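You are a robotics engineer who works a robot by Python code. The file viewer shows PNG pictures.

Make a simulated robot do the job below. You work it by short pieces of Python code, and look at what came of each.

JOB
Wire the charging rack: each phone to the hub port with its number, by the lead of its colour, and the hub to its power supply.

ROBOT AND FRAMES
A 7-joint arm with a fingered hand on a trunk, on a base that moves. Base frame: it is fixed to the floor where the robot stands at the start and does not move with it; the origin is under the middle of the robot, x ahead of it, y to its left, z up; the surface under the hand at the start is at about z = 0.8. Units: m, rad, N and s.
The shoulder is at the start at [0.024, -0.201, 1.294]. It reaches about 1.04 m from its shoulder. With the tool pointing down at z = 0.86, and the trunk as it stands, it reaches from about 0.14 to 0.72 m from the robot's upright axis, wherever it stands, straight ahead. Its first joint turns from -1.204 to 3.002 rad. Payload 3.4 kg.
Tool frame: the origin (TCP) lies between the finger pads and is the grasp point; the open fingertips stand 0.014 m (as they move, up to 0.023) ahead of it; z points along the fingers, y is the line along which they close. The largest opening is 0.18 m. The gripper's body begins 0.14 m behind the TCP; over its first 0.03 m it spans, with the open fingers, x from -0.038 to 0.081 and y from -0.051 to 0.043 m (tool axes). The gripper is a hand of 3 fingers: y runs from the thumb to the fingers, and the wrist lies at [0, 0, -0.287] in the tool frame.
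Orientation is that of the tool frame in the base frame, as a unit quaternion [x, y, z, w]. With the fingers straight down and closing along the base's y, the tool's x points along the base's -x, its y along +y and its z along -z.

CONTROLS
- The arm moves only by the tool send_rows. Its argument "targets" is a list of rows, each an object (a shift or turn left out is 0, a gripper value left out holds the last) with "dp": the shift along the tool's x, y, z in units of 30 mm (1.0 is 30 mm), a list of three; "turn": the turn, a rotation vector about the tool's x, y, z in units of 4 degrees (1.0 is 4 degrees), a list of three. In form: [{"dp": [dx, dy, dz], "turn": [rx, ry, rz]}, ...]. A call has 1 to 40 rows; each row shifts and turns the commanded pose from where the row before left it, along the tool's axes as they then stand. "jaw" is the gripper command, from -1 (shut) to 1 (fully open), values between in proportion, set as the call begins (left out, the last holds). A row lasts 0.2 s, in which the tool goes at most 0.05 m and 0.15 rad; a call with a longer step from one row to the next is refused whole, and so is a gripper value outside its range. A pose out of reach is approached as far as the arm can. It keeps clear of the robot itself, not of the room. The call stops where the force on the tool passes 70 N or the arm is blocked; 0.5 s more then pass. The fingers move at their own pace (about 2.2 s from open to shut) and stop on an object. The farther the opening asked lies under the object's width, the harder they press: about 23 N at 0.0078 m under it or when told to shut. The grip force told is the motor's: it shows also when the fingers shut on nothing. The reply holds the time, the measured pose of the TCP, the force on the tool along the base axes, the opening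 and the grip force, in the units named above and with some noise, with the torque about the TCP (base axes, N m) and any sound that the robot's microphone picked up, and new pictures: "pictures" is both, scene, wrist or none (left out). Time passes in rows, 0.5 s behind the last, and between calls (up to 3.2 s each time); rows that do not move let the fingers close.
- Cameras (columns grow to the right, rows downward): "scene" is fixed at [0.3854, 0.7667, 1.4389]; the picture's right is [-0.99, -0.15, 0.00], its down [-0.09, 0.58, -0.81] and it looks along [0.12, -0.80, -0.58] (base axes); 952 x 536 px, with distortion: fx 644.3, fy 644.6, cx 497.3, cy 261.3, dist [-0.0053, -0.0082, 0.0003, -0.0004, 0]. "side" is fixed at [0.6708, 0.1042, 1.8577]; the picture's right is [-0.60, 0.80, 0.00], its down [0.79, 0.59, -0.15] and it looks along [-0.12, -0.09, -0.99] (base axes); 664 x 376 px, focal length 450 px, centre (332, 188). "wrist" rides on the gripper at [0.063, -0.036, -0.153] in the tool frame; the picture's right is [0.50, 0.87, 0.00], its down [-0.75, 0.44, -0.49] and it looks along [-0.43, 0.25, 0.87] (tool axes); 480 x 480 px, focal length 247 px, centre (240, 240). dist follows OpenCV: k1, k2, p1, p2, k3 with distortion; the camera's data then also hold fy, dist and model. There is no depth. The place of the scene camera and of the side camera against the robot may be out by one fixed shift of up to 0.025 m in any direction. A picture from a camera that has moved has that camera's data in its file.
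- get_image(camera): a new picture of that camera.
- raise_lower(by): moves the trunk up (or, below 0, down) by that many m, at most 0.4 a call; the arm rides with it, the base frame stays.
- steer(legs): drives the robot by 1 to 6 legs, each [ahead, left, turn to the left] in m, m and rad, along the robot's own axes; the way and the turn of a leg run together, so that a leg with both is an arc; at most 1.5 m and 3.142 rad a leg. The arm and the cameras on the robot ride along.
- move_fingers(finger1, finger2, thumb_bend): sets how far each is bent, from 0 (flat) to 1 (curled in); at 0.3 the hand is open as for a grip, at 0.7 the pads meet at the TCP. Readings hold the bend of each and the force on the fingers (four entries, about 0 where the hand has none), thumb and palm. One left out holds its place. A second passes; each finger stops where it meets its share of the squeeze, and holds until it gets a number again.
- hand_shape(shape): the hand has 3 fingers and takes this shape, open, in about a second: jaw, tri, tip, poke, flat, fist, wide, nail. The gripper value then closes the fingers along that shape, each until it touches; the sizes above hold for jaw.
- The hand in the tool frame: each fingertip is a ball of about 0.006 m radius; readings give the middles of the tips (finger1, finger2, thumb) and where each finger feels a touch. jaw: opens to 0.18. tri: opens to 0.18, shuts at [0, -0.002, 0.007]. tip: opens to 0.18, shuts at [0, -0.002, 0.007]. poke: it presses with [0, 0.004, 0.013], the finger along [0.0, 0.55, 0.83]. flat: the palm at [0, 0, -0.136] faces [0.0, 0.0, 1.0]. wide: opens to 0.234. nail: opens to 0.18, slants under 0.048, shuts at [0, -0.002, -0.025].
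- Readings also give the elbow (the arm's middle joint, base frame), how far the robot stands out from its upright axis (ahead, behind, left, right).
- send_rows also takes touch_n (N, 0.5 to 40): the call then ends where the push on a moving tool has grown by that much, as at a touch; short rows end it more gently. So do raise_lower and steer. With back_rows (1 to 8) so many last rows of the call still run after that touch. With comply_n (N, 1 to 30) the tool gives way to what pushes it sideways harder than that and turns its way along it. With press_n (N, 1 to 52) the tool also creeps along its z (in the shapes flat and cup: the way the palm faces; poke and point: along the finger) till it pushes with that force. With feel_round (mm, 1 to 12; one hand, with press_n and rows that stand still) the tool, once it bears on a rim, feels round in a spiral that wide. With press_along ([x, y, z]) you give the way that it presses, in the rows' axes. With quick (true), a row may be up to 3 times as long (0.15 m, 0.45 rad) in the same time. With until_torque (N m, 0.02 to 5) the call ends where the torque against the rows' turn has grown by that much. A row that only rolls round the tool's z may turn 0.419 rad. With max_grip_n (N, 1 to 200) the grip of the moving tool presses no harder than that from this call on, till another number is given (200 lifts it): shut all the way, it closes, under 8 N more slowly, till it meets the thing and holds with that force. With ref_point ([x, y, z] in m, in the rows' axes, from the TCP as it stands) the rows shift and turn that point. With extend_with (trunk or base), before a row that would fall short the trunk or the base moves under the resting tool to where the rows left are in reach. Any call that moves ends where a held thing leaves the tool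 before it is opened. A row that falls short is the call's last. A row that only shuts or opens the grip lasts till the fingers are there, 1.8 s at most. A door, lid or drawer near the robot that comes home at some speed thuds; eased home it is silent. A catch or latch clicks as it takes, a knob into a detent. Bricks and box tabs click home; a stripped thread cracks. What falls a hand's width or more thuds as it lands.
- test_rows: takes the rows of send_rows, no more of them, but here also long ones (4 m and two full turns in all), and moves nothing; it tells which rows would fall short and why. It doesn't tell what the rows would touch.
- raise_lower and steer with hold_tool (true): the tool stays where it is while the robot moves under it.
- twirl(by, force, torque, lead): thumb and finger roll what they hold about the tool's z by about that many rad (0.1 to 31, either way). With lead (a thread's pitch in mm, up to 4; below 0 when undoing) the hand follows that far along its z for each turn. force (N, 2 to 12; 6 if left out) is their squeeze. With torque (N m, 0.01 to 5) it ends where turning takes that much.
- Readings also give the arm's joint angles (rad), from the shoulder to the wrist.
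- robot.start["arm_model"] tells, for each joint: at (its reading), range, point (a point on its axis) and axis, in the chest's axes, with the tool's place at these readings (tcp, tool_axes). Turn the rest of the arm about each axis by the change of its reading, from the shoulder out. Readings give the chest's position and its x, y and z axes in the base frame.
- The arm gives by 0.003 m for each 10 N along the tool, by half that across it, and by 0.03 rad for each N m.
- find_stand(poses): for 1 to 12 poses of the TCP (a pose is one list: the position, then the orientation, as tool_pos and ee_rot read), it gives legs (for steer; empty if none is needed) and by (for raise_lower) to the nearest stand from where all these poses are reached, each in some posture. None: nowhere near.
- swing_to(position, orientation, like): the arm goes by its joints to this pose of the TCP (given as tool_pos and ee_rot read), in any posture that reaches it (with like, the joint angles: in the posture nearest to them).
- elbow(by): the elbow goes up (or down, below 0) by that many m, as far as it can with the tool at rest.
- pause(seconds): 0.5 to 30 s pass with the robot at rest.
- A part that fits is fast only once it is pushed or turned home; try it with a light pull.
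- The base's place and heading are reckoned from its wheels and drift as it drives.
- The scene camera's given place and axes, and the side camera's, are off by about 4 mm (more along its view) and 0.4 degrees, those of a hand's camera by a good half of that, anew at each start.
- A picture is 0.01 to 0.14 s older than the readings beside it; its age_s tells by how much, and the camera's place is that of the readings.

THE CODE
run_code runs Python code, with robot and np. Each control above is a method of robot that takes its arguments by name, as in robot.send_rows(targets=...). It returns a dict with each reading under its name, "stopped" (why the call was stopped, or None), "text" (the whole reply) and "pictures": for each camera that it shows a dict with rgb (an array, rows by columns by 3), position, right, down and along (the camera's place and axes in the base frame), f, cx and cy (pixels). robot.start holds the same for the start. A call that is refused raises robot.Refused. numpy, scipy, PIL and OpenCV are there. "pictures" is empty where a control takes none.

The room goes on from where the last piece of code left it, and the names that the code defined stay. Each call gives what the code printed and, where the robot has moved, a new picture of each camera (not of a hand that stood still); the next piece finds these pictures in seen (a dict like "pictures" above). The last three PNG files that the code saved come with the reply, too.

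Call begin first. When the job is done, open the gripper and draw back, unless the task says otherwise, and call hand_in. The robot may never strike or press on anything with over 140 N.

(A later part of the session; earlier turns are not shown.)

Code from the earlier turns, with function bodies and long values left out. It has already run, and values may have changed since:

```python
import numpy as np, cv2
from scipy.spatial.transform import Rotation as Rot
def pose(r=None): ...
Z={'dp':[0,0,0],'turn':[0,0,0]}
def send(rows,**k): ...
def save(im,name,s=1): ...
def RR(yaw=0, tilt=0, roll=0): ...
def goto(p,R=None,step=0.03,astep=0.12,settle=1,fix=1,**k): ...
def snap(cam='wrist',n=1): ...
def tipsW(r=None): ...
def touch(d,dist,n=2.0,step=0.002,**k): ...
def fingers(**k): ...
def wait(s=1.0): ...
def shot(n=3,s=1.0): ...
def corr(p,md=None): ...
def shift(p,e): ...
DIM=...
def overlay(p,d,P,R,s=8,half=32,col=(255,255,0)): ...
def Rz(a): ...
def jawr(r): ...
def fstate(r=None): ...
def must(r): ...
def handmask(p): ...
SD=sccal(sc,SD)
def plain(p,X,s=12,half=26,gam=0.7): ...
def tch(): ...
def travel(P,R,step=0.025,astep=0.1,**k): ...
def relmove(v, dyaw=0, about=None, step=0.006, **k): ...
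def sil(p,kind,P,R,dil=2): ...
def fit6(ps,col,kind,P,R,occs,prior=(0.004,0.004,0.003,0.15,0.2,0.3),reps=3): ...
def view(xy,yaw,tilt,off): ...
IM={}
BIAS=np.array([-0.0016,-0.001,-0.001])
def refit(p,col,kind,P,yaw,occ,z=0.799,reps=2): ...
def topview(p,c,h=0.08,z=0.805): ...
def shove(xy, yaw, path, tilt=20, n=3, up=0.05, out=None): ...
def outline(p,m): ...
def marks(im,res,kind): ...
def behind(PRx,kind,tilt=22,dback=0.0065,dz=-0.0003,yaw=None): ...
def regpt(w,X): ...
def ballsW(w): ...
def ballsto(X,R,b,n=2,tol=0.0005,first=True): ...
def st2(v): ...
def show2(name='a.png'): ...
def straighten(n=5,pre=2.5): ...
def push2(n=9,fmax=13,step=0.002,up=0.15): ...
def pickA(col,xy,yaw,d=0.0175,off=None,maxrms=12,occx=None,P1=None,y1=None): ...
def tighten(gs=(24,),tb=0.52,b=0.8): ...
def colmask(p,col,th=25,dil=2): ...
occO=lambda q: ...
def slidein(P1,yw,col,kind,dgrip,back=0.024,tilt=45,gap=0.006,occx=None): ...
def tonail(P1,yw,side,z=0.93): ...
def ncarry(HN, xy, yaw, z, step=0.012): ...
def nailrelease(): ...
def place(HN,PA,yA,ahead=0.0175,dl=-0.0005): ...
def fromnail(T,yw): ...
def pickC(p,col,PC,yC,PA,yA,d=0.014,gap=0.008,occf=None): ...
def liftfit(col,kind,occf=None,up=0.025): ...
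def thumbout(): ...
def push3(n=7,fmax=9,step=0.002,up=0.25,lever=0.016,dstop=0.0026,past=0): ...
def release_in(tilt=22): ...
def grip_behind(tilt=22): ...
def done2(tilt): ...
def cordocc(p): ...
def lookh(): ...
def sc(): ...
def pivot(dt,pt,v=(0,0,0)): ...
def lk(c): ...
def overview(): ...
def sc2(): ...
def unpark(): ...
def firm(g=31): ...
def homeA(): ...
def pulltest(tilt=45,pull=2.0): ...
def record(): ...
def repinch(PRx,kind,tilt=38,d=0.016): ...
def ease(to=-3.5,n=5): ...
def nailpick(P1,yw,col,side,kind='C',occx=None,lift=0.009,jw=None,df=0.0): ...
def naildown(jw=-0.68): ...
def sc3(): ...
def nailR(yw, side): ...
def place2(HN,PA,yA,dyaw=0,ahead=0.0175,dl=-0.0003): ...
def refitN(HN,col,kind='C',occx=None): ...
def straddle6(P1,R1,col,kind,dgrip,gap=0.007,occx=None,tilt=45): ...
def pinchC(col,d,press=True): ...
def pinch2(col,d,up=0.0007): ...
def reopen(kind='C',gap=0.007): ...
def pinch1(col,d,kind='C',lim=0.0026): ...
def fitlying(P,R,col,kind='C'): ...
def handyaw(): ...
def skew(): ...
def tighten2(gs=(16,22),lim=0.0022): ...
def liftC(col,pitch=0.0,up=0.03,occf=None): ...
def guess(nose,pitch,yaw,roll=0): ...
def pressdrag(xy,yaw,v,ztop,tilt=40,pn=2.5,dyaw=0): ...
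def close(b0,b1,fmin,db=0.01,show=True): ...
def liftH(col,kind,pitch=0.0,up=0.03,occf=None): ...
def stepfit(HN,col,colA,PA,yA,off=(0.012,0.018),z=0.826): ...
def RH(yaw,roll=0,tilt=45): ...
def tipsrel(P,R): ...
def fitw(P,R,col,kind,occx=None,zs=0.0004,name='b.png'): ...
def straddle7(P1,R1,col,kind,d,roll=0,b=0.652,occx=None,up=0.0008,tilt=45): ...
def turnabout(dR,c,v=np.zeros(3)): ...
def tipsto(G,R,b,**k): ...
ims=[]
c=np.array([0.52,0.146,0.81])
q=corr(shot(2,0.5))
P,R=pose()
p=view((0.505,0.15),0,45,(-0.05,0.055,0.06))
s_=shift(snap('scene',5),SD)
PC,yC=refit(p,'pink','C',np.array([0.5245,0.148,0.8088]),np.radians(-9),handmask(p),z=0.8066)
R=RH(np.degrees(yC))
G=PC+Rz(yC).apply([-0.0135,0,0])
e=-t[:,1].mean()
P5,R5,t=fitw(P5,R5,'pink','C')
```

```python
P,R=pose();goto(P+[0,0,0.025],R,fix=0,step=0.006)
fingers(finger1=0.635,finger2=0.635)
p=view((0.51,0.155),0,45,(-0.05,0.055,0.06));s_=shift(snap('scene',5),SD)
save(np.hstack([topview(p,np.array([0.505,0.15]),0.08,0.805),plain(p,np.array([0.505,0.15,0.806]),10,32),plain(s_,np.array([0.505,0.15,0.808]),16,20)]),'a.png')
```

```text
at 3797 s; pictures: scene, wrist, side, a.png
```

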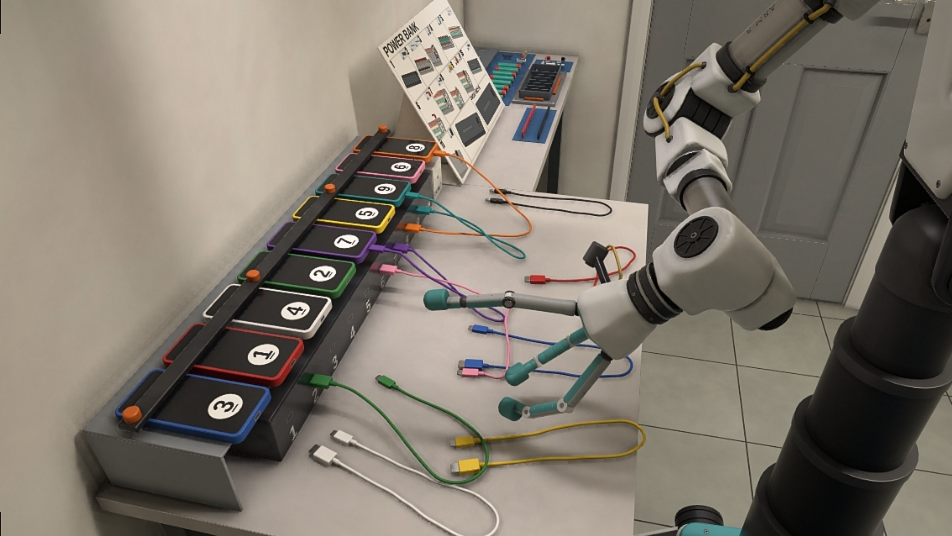

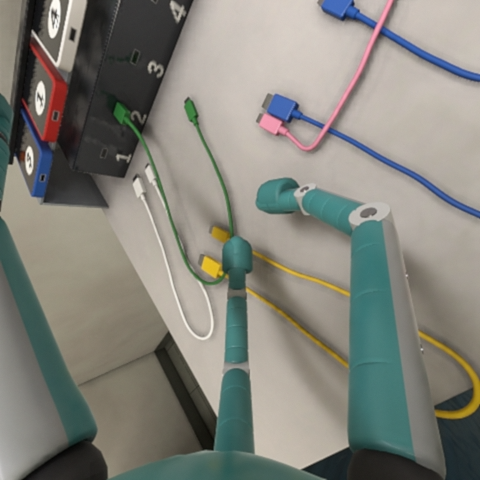

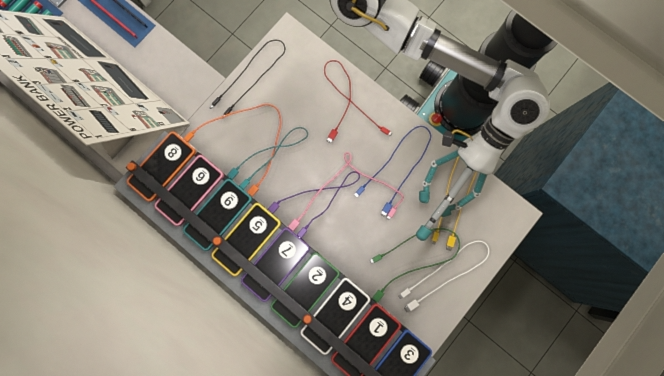

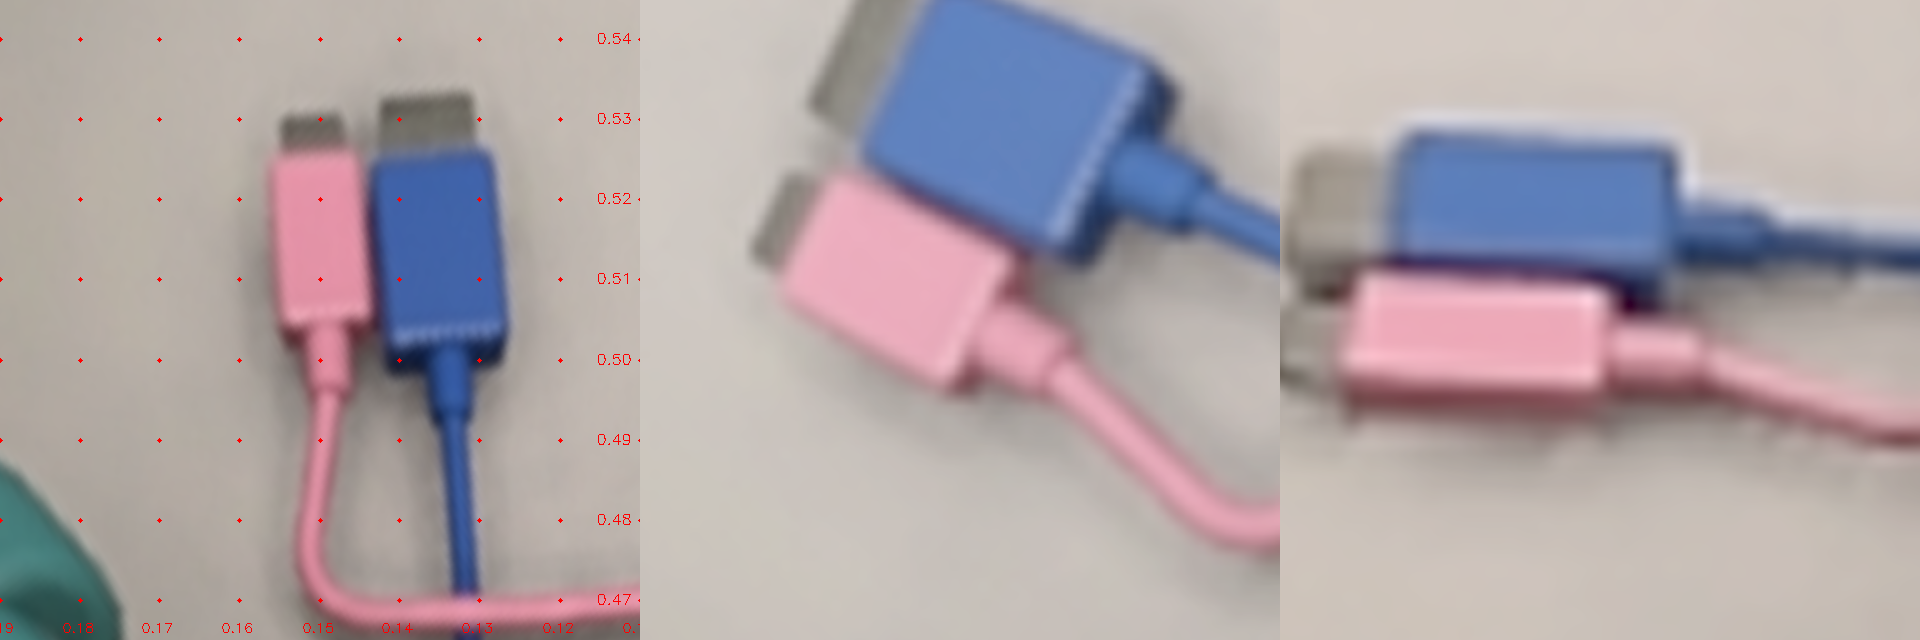

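```python
P,R=pose();travel([0.44,0.16,0.87],RR(-30,20,-90),step=0.015);send([Z]*10,jaw=-1,max_grip_n=10)
shove((0.449,0.150),-30,[(0.042,0.002)],tilt=20,n=3,up=0.05)
p=view((0.53,0.15),0,45,(-0.05,0.06,0.06));s_=shift(snap('scene',5),SD)
save(np.hstack([topview(p,np.array([0.525,0.145]),0.10,0.805),plain(s_,np.array([0.52,0.15,0.808]),8,40)]),'a.png')
```

```text
down True [0.807  0.8078 0.8101]
None [-1.3, -0.5, 0.4] [0.8073 0.8081 0.8104]
at 3820 s; pictures: scene, wrist, side, a.png
```

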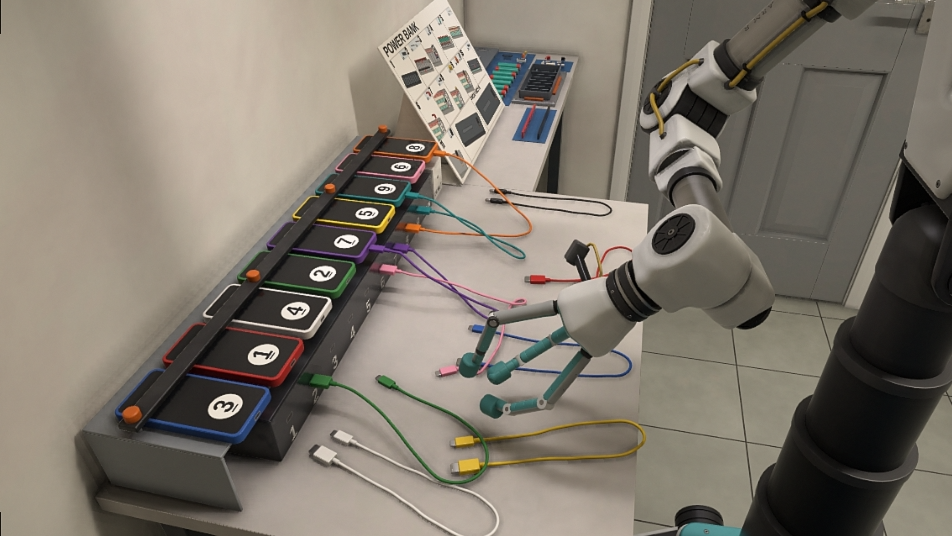

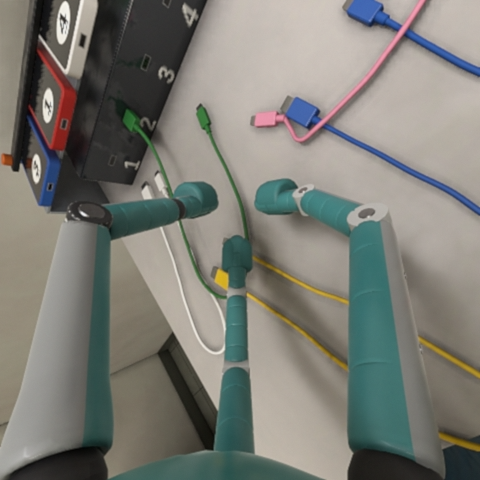

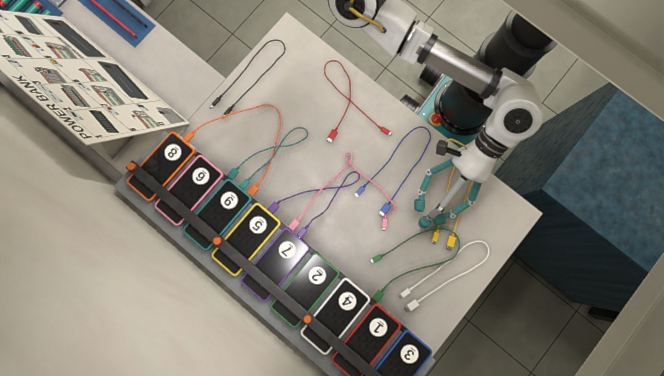

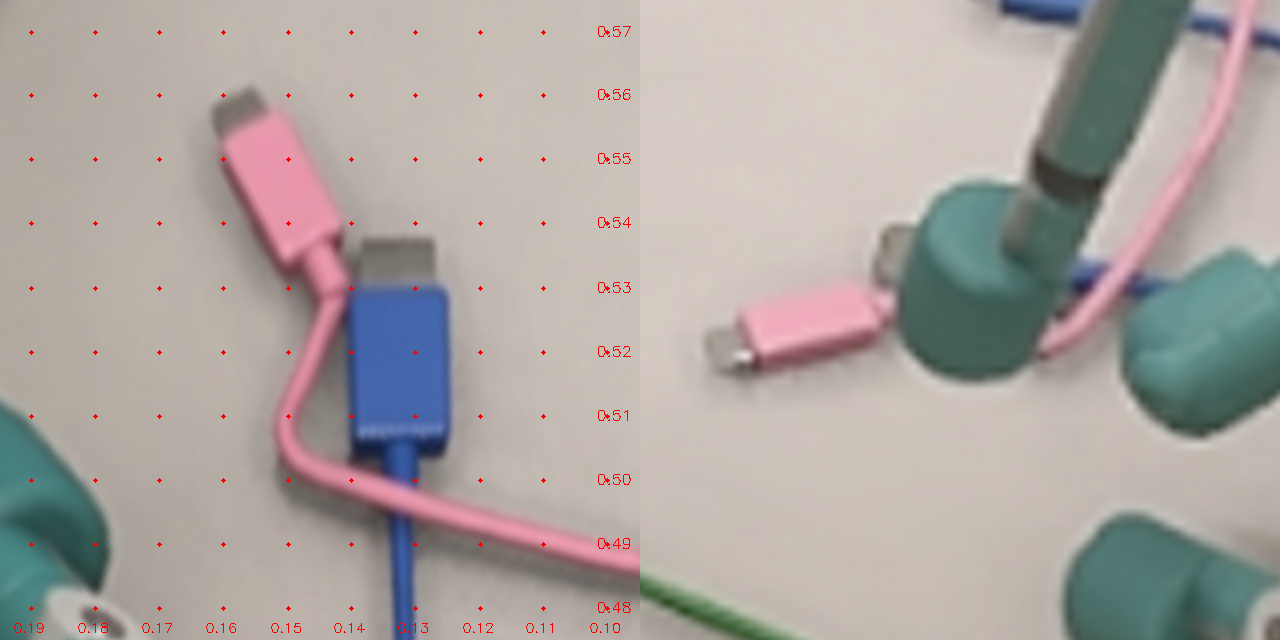

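```python
PC,yC=refit(p,'pink','C',np.array([0.5555,0.156,0.8025]),np.radians(27),handmask(p))
PA,yA=refit(p,'blue','A',np.array([0.5295,0.133,0.8032]),np.radians(2),np.maximum(handmask(p),sil(p,'C',PC,Rz(yC),2)))
tonail(PC,yC,2)
HN=nailpick(PC+[-0.002,0.001,0],yC,'pink',2,df=0.001)
relmove(np.array([0,0.004,0.016]),step=0.006)
HN,PA,yA=stepfit(HN,'pink','blue',PA,yA,off=(0.016,0.014))
```

```text
refit pink C [0.5567 0.1553] 25.1 rms 9.7
refit blue A [0.5297 0.1326] 1.0 rms 10.5
q [1.13, 0.42, -1.46, 1.85, 1.16, -1.61, -2.71] elbow [0.38, -0.17, 1.22]
refit pink C [0.5557 0.1542] 24.0 rms 7.8
recheck [ 1.4 -1.7  0. ]
down True [0.8058 0.8069 0.806 ]
tips [[15.1, 8.5, -24.5], [-15.0, 7.8, -25.6], [0.6, -16.1, -24.9]] f 0.0 0.0 6.3 g 0.0 w 0.0206 F [0.03, 0.15, 3.55] z 0.7826
tips [[12.5, 6.5, -26.1], [-11.2, 5.0, -25.7], [-0.5, -11.9, -27.3]] f 7.6 3.8 4.1 g 4.9 w 0.0149 F [0.15, 0.28, 4.72] z 0.7815
tips [[11.1, 7.3, -24.2], [-10.7, 5.1, -24.1], [0.0, -10.4, -27.4]] f 4.9 3.2 3.0 g 5.5 w 0.0143 F [0.31, 0.46, -0.2] z 0.7869
[[0.0079, 0.0065, -0.0233], [-0.0057, 0.0075, -0.0212], [0.0027, -0.0085, -0.0223]]
pose [0.5519 0.1537 0.809 ] yaw,pitch(down),roll [33.   7.4 -2.2] rms 11.0
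tips [[12.1, 6.5, -24.9], [-10.3, 3.7, -25.6], [0.7, -11.1, -26.0]] f 3.9 2.1 3.8 g 5.2 w 0.0135 F [-0.4, -0.1, -0.5] z 0.8034
pose [0.5469 0.1454 0.8259] yaw,pitch(down),roll [-0.5  7.7 -3.3] rms 5.3
refit blue A [0.5264 0.13  ] 2.7 rms 5.8
at 3849 s; pictures: scene, wrist, side, a.png, b.png
```

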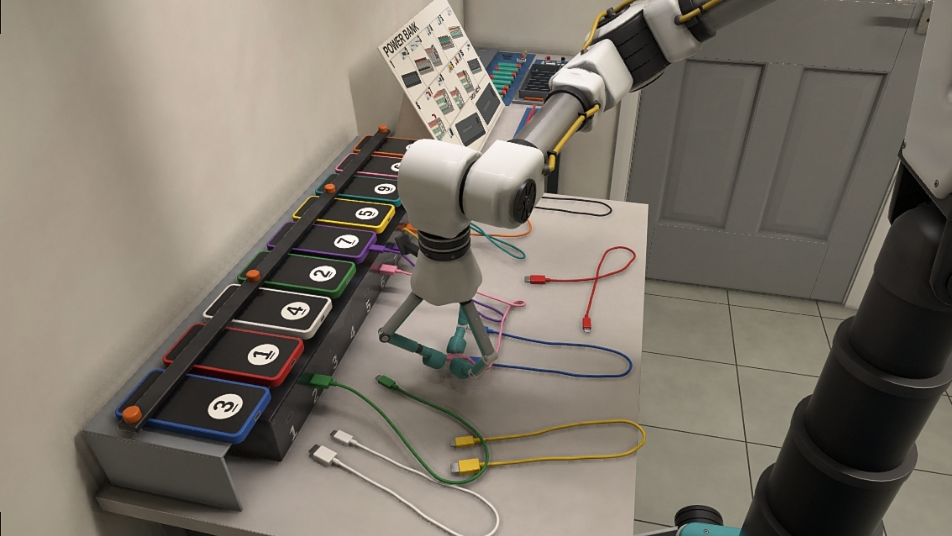

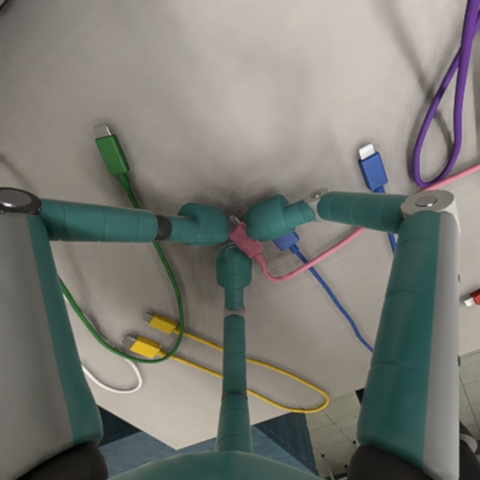

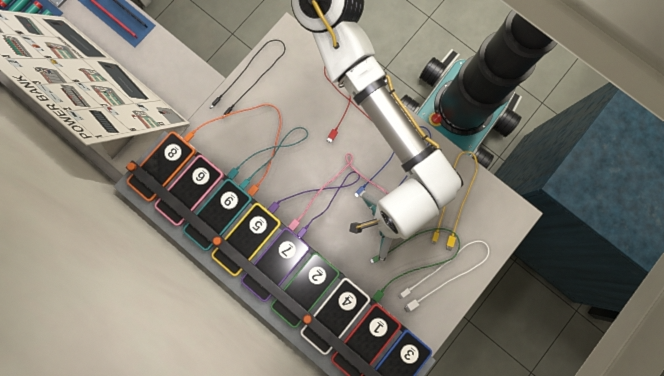

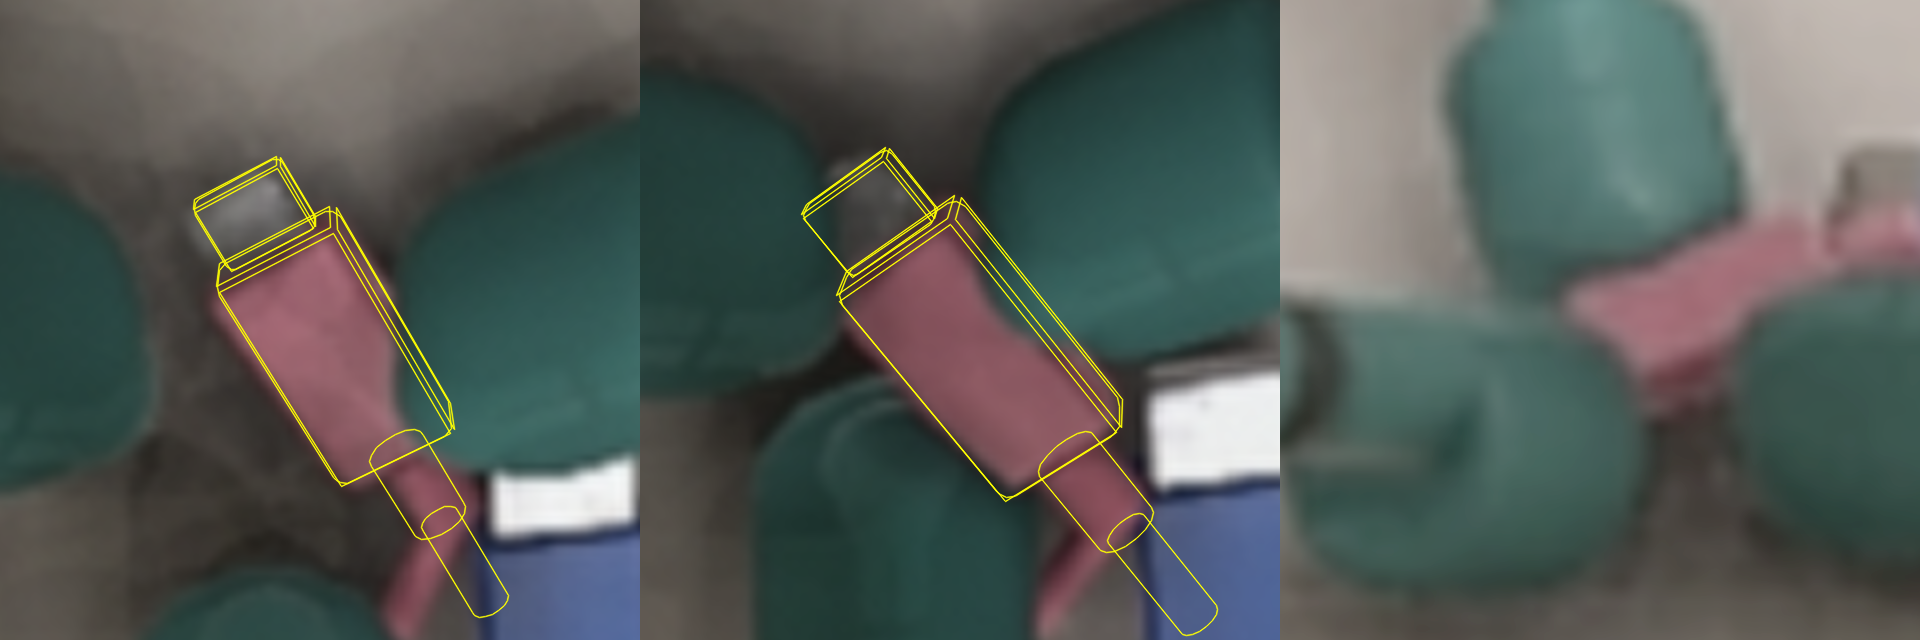

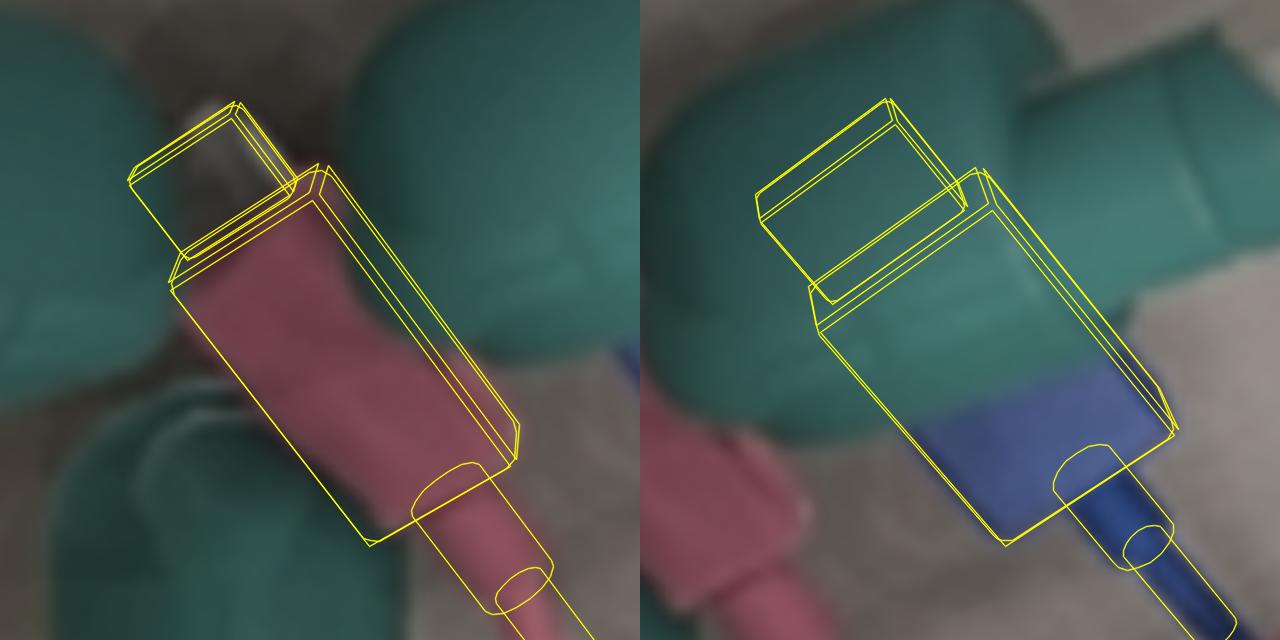

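```python
T=place(HN,PA,yA,ahead=-0.013,dl=0.0);save(IM['pl'],'b.png')
nailrelease();p=fromnail(T,yA)
def fitstep(p,T,yA,col):
    P,R=fit6([p],col,'C',np.r_[T[:2],0.8098],Rz(yA),[handmask(p)],prior=(0.006,0.006,0.0006,0.4,0.1,0.4))
    P,R=fit6([p],col,'C',P,R,[handmask(p)],prior=(0.004,0.004,0.0006,0.4,0.1,0.3));save(np.hstack([overlay(p,DIM['C'],P,R,12,27),plain(p,P-R.apply([0.008,0,0]),12,27)]),'c.png');return P,R
P4,R4=fitstep(p,T,yA,'pink')
PA,yA=refit(p,'blue','A',PA,yA,np.maximum(handmask(p),sil(p,'C',P4,R4,2)));print((Rz(-yA).apply(P4-PA)*1000).round(1))
```

```text
tips [[12.1, 6.5, -24.9], [-10.3, 3.7, -25.6], [0.7, -11.1, -26.0]] f 3.9 2.3 3.8 g 4.9 w 0.0135 F [0.0, 0.0, -1.1] z 0.7948
off [-0.7  1.6  0. ]
on step True [0.8164 0.8168 0.8182]
tips [[12.1, 7.1, -25.2], [-10.3, 3.7, -25.6], [-0.6, -11.4, -27.0]] f 4.2 2.4 4.5 g 4.7 w 0.0139 F [0.4, -0.2, 0.0] z 0.7912
on step True [0.8163 0.8167 0.8181]
tips [[16.4, 9.8, -24.6], [-15.7, 9.0, -24.8], [0.2, -18.3, -25.1]] f 0.0 0.0 0.0 g 0.0 w 0.0246 F [-0.28, 0.01, 0.16] z 0.791
pose [0.5216 0.1262 0.8099] yaw,pitch(down),roll [ 2.9 -2.7  9.8] rms 6.4
pose [0.521  0.126  0.8107] yaw,pitch(down),roll [ 2.7 -3.7 15.4] rms 6.3
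refit blue A [0.5248 0.1278] 3.5 rms 2.4
[-3.9 -1.6  8.2]
at 3871 s; pictures: scene, wrist, side, b.png, a.png, c.png
```

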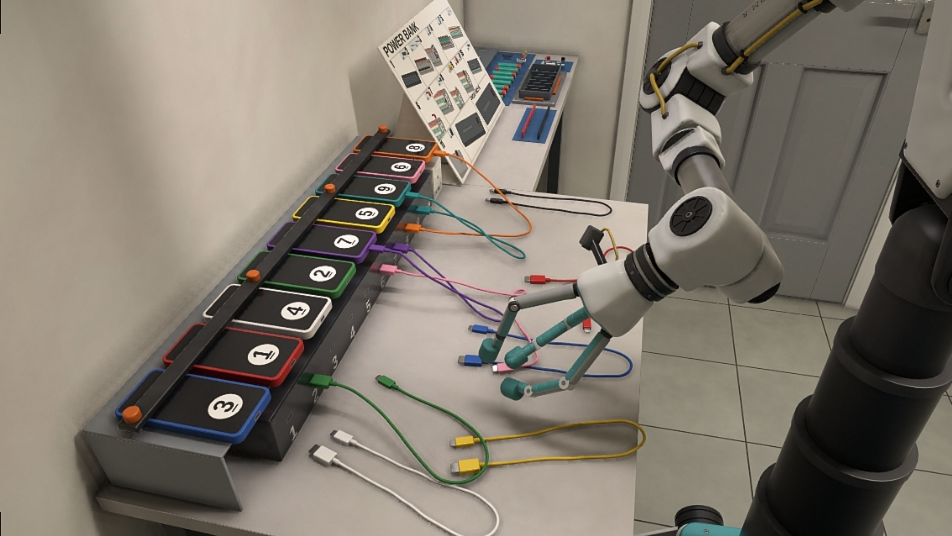

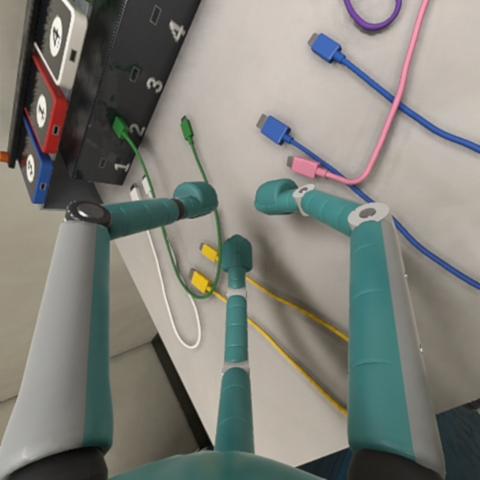

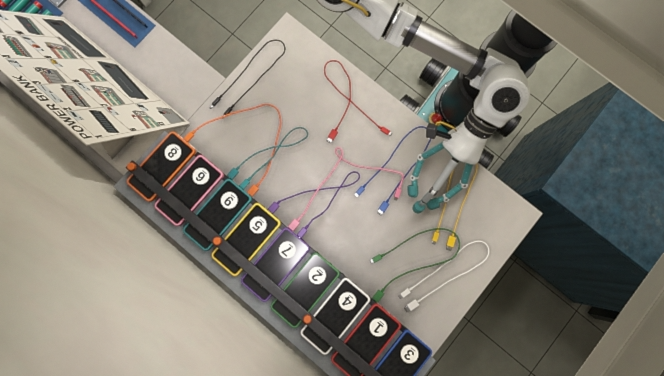

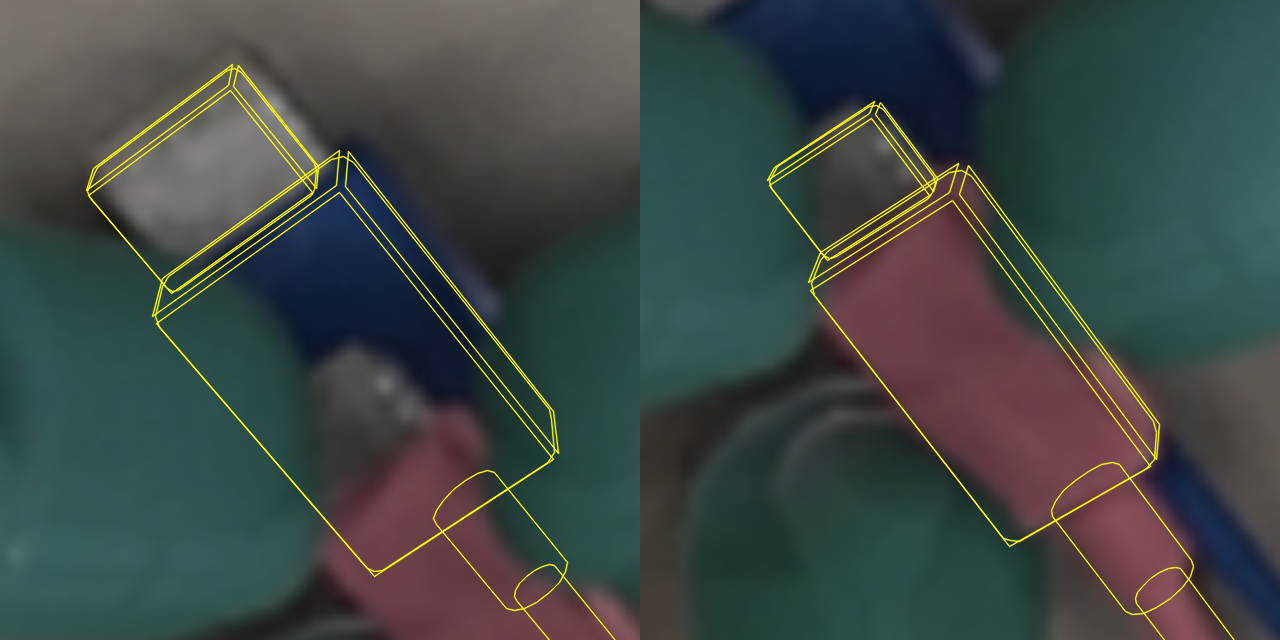

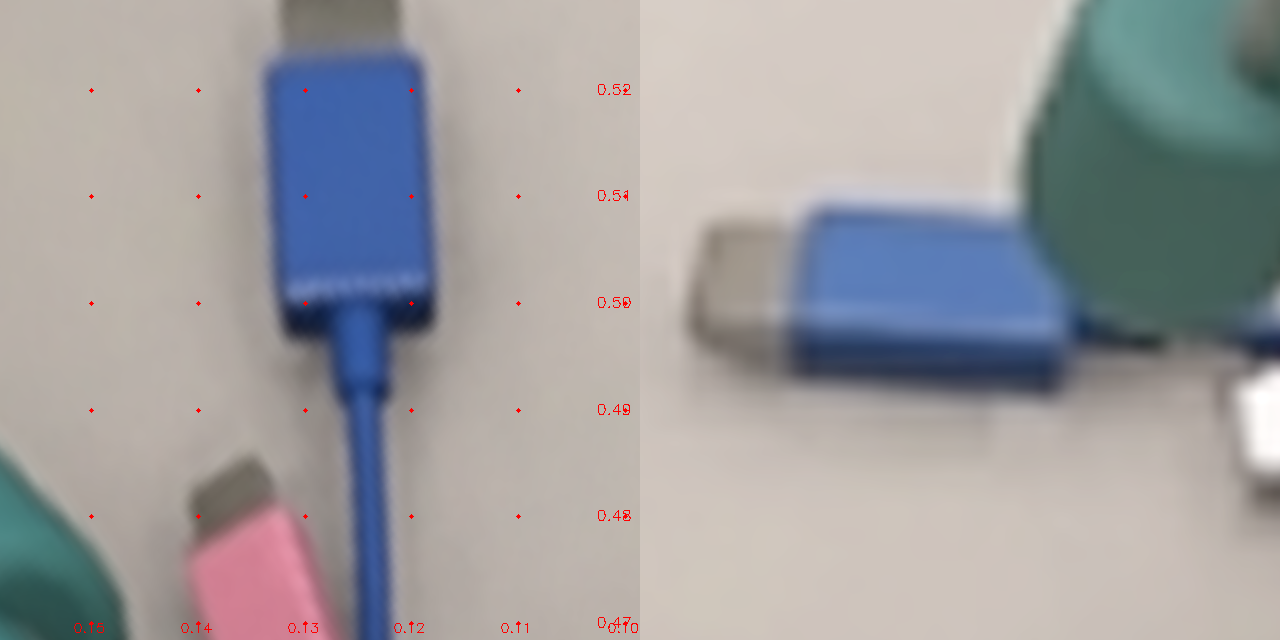

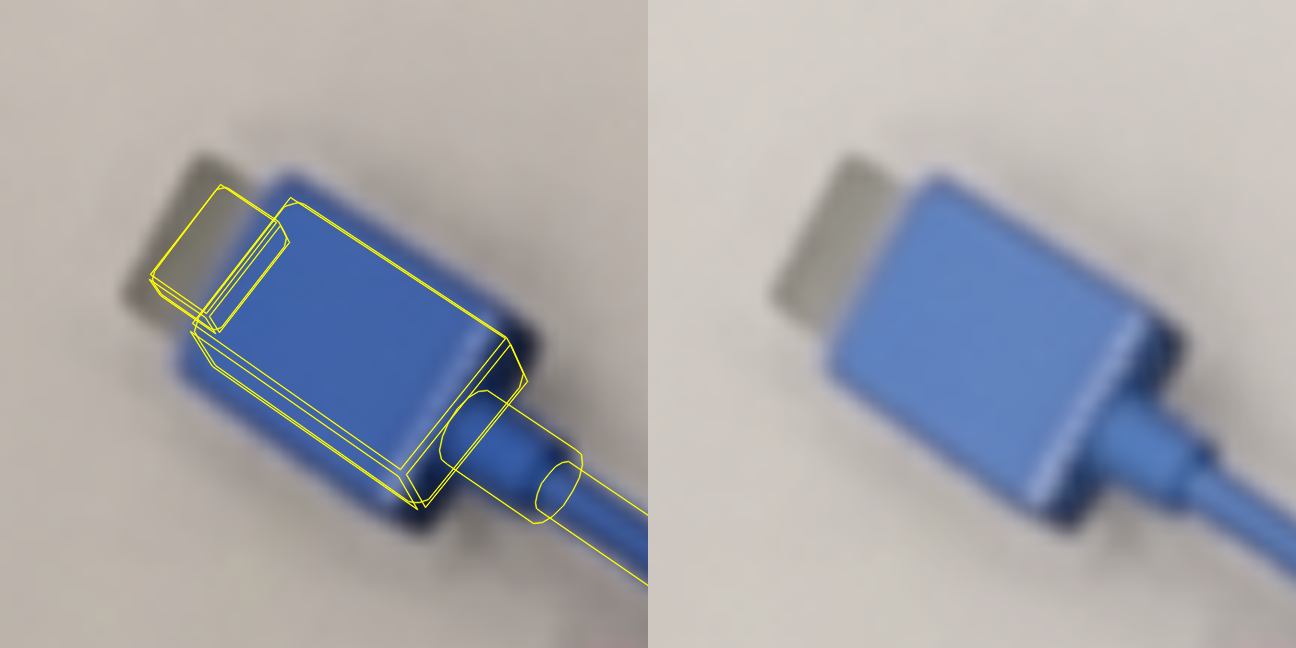

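```python
p=view((0.465,0.125),0,45,(-0.05,0.06,0.06));s_=shift(snap('scene',5),SD)
save(np.hstack([topview(p,np.array([0.475,0.115]),0.12,0.804),plain(s_,np.array([0.47,0.09,0.808]),5,64)]),'a.png')
```

```text
at 3873 s; pictures: scene, wrist, side, a.png
```

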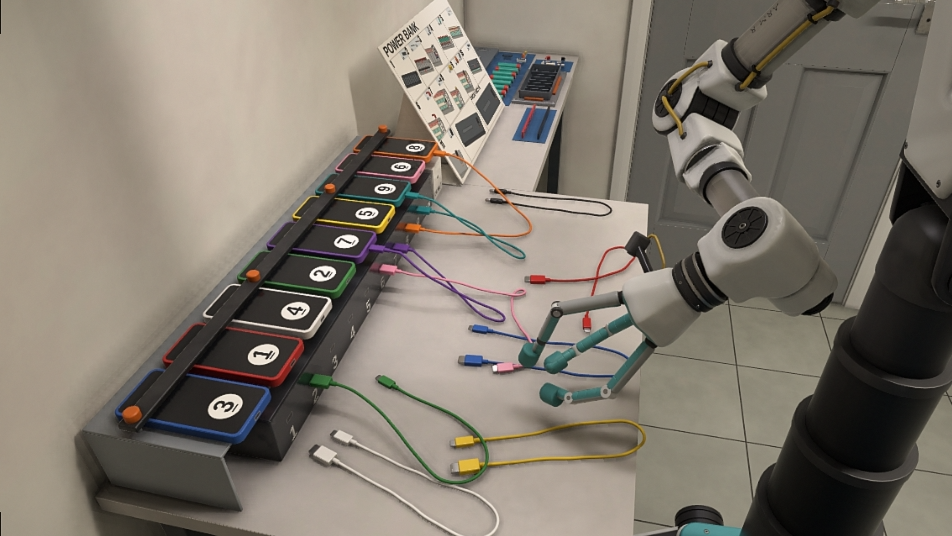

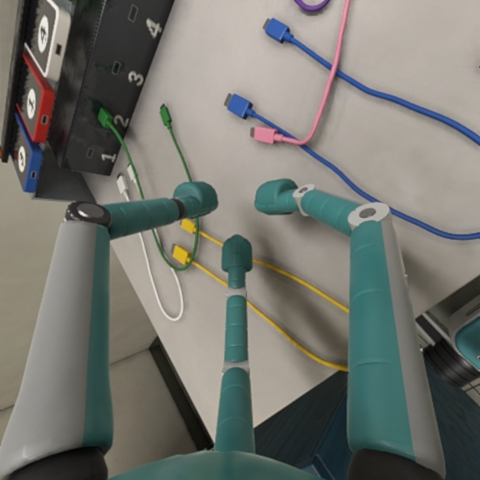

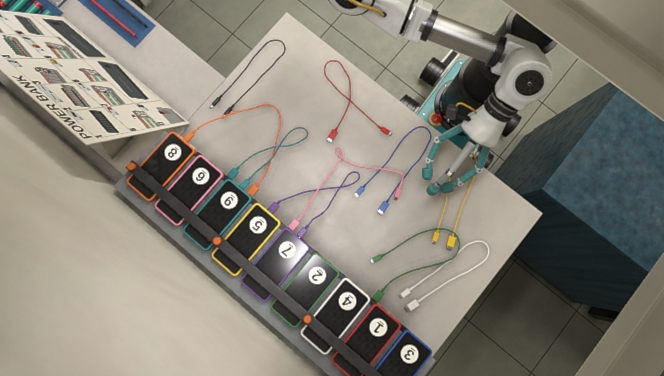

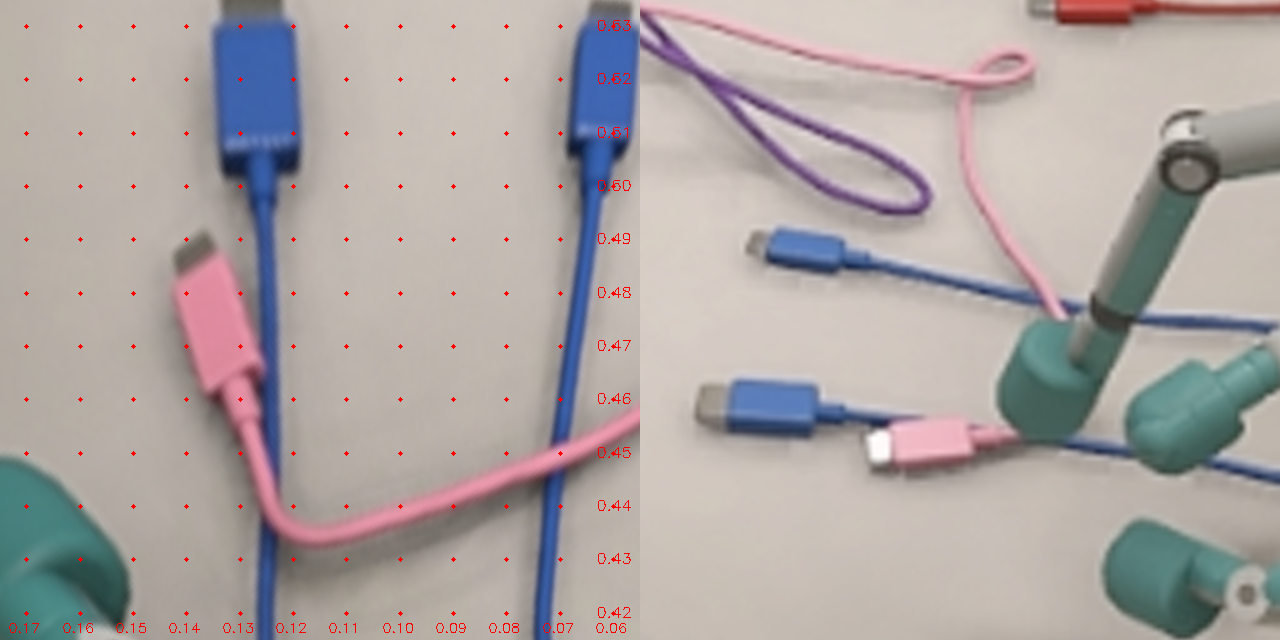

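```python
travel([0.50,0.165,0.87],RR(-30,15,-90),step=0.015)
shove((0.518,0.160),-30,[(0.0,-0.041)],tilt=15,n=3,up=0.05)
p=view((0.475,0.12),0,45,(-0.05,0.06,0.06));s_=shift(snap('scene',5),SD)
save(np.hstack([topview(p,np.array([0.485,0.11]),0.12,0.804),plain(s_,np.array([0.47,0.09,0.808]),5,64)]),'a.png')
```

```text
down True [0.8081 0.8074 0.8097]
None [-0.8, -0.2, -0.6] [0.8078 0.8071 0.8094]
at 3890 s; pictures: scene, wrist, side, a.png
```

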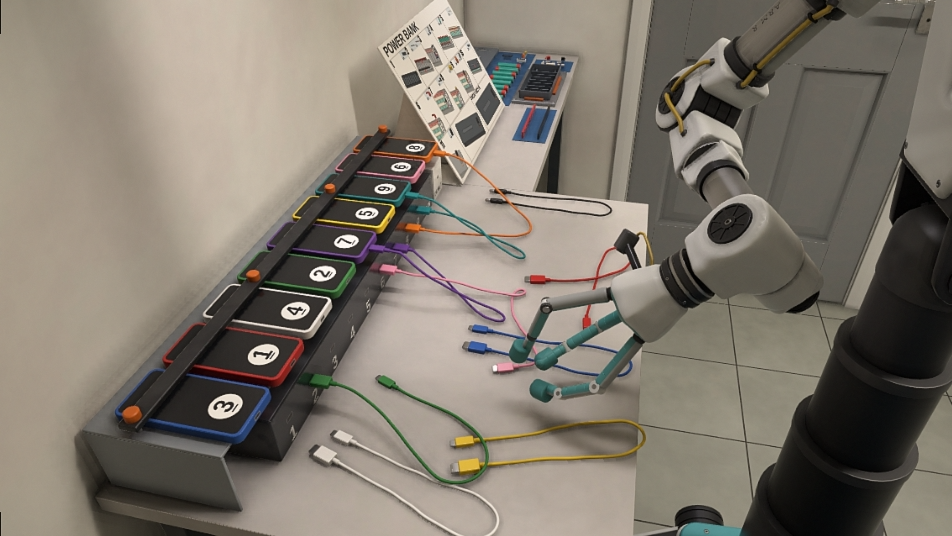

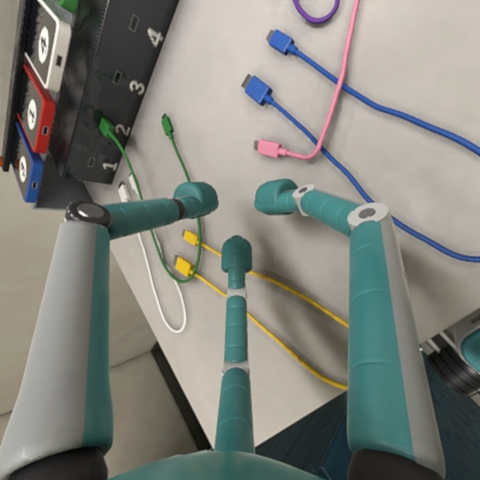

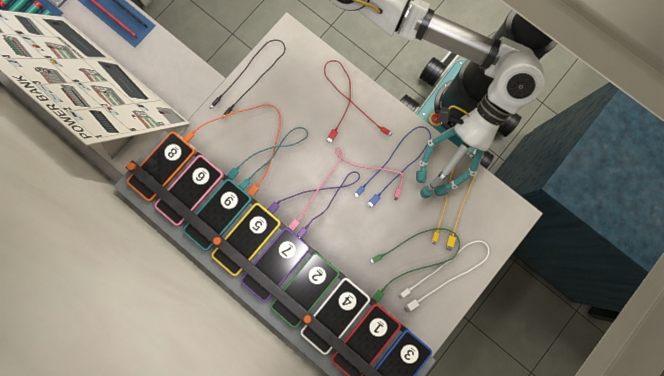

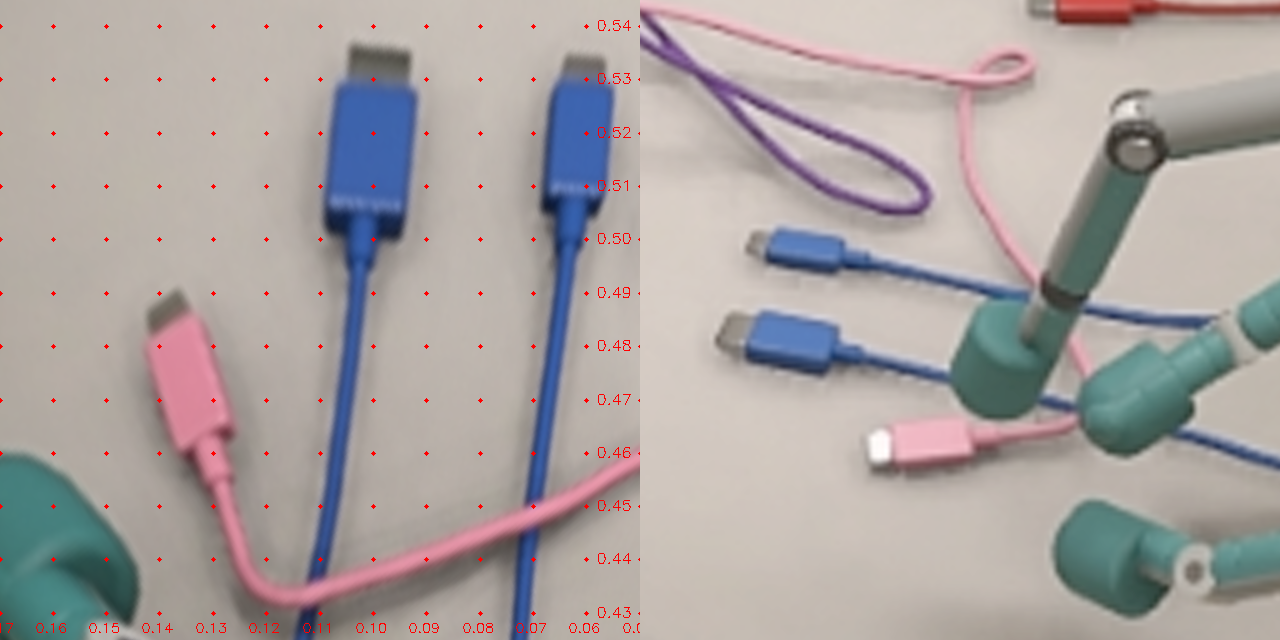

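```python
R0=Rot.from_euler('ZYX',[18,0,-20],degrees=True)
P4,R4=fit6([p],'pink','C',np.array([0.484,0.1375,0.8042]),R0,[handmask(p)],prior=(0.004,0.004,0.0006,0.4,0.1,0.3))
ims=[overlay(p,DIM['C'],P4,R4,10,32)]
def flatten(P,R,f=3.0,dl=-0.002):
    yw=np.degrees(R.as_euler('ZYX')[0]);Rh=RR(yw,10,-90);G=P+Rz(np.radians(yw)).apply([-0.011,dl,0]);b=np.array([0,0.0,0.007])+BIAS*0.6
    travel(G+[0,0,0.045]-Rh.apply(b),Rh,jaw=-1,max_grip_n=10);wait(1.0);must(goto(G+[0,0,0.018]-Rh.apply(b),Rh,fix=1,step=0.008))
    r=touch([0,0,-1],0.014,n=f,step=0.001);wait(2.0);fstate();print(tipsW().round(4))
    Pt,Rt=pose();goto(Pt+[0,0,0.006],Rt,fix=0,step=0.002);Pt,Rt=pose();goto(Pt+[0,0,0.03],Rt,fix=0,step=0.01,jaw=jawr(0.021),max_grip_n=20)
flatten(P4,R4)
p=view((0.475,0.125),0,45,(-0.05,0.055,0.06))
P4,R4=fit6([p],'pink','C',P4-[0,0,0.001],Rz(np.radians(18))*Rot.from_euler('x',-8,degrees=True),[handmask(p)],prior=(0.004,0.004,0.0008,0.4,0.1,0.3))
ims+=[overlay(p,DIM['C'],P4,R4,10,32),plain(p,P4-R4.apply([0.008,0,0]),10,32)];save(np.hstack(ims),'a.png')
```

```text
pose [0.4824 0.1375 0.804 ] yaw,pitch(down),roll [ 17.4  -0.6 -26.8] rms 3.1
tips [[4.3, 4.8, 6.6], [-3.9, 3.9, 7.0], [-0.5, -2.9, 7.4]] f 0.0 0.0 0.1 g 9.7 w 0.0001 F [-0.02, 0.05, 0.72] z 0.8214
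[[0.4696 0.1284 0.8141]
 [0.468  0.1365 0.8138]
 [0.4755 0.1353 0.8146]]
pose [0.4833 0.1378 0.8031] yaw,pitch(down),roll [ 15.   -0.6 -24.3] rms 3.0
at 3905 s; pictures: scene, wrist, side, a.png
```

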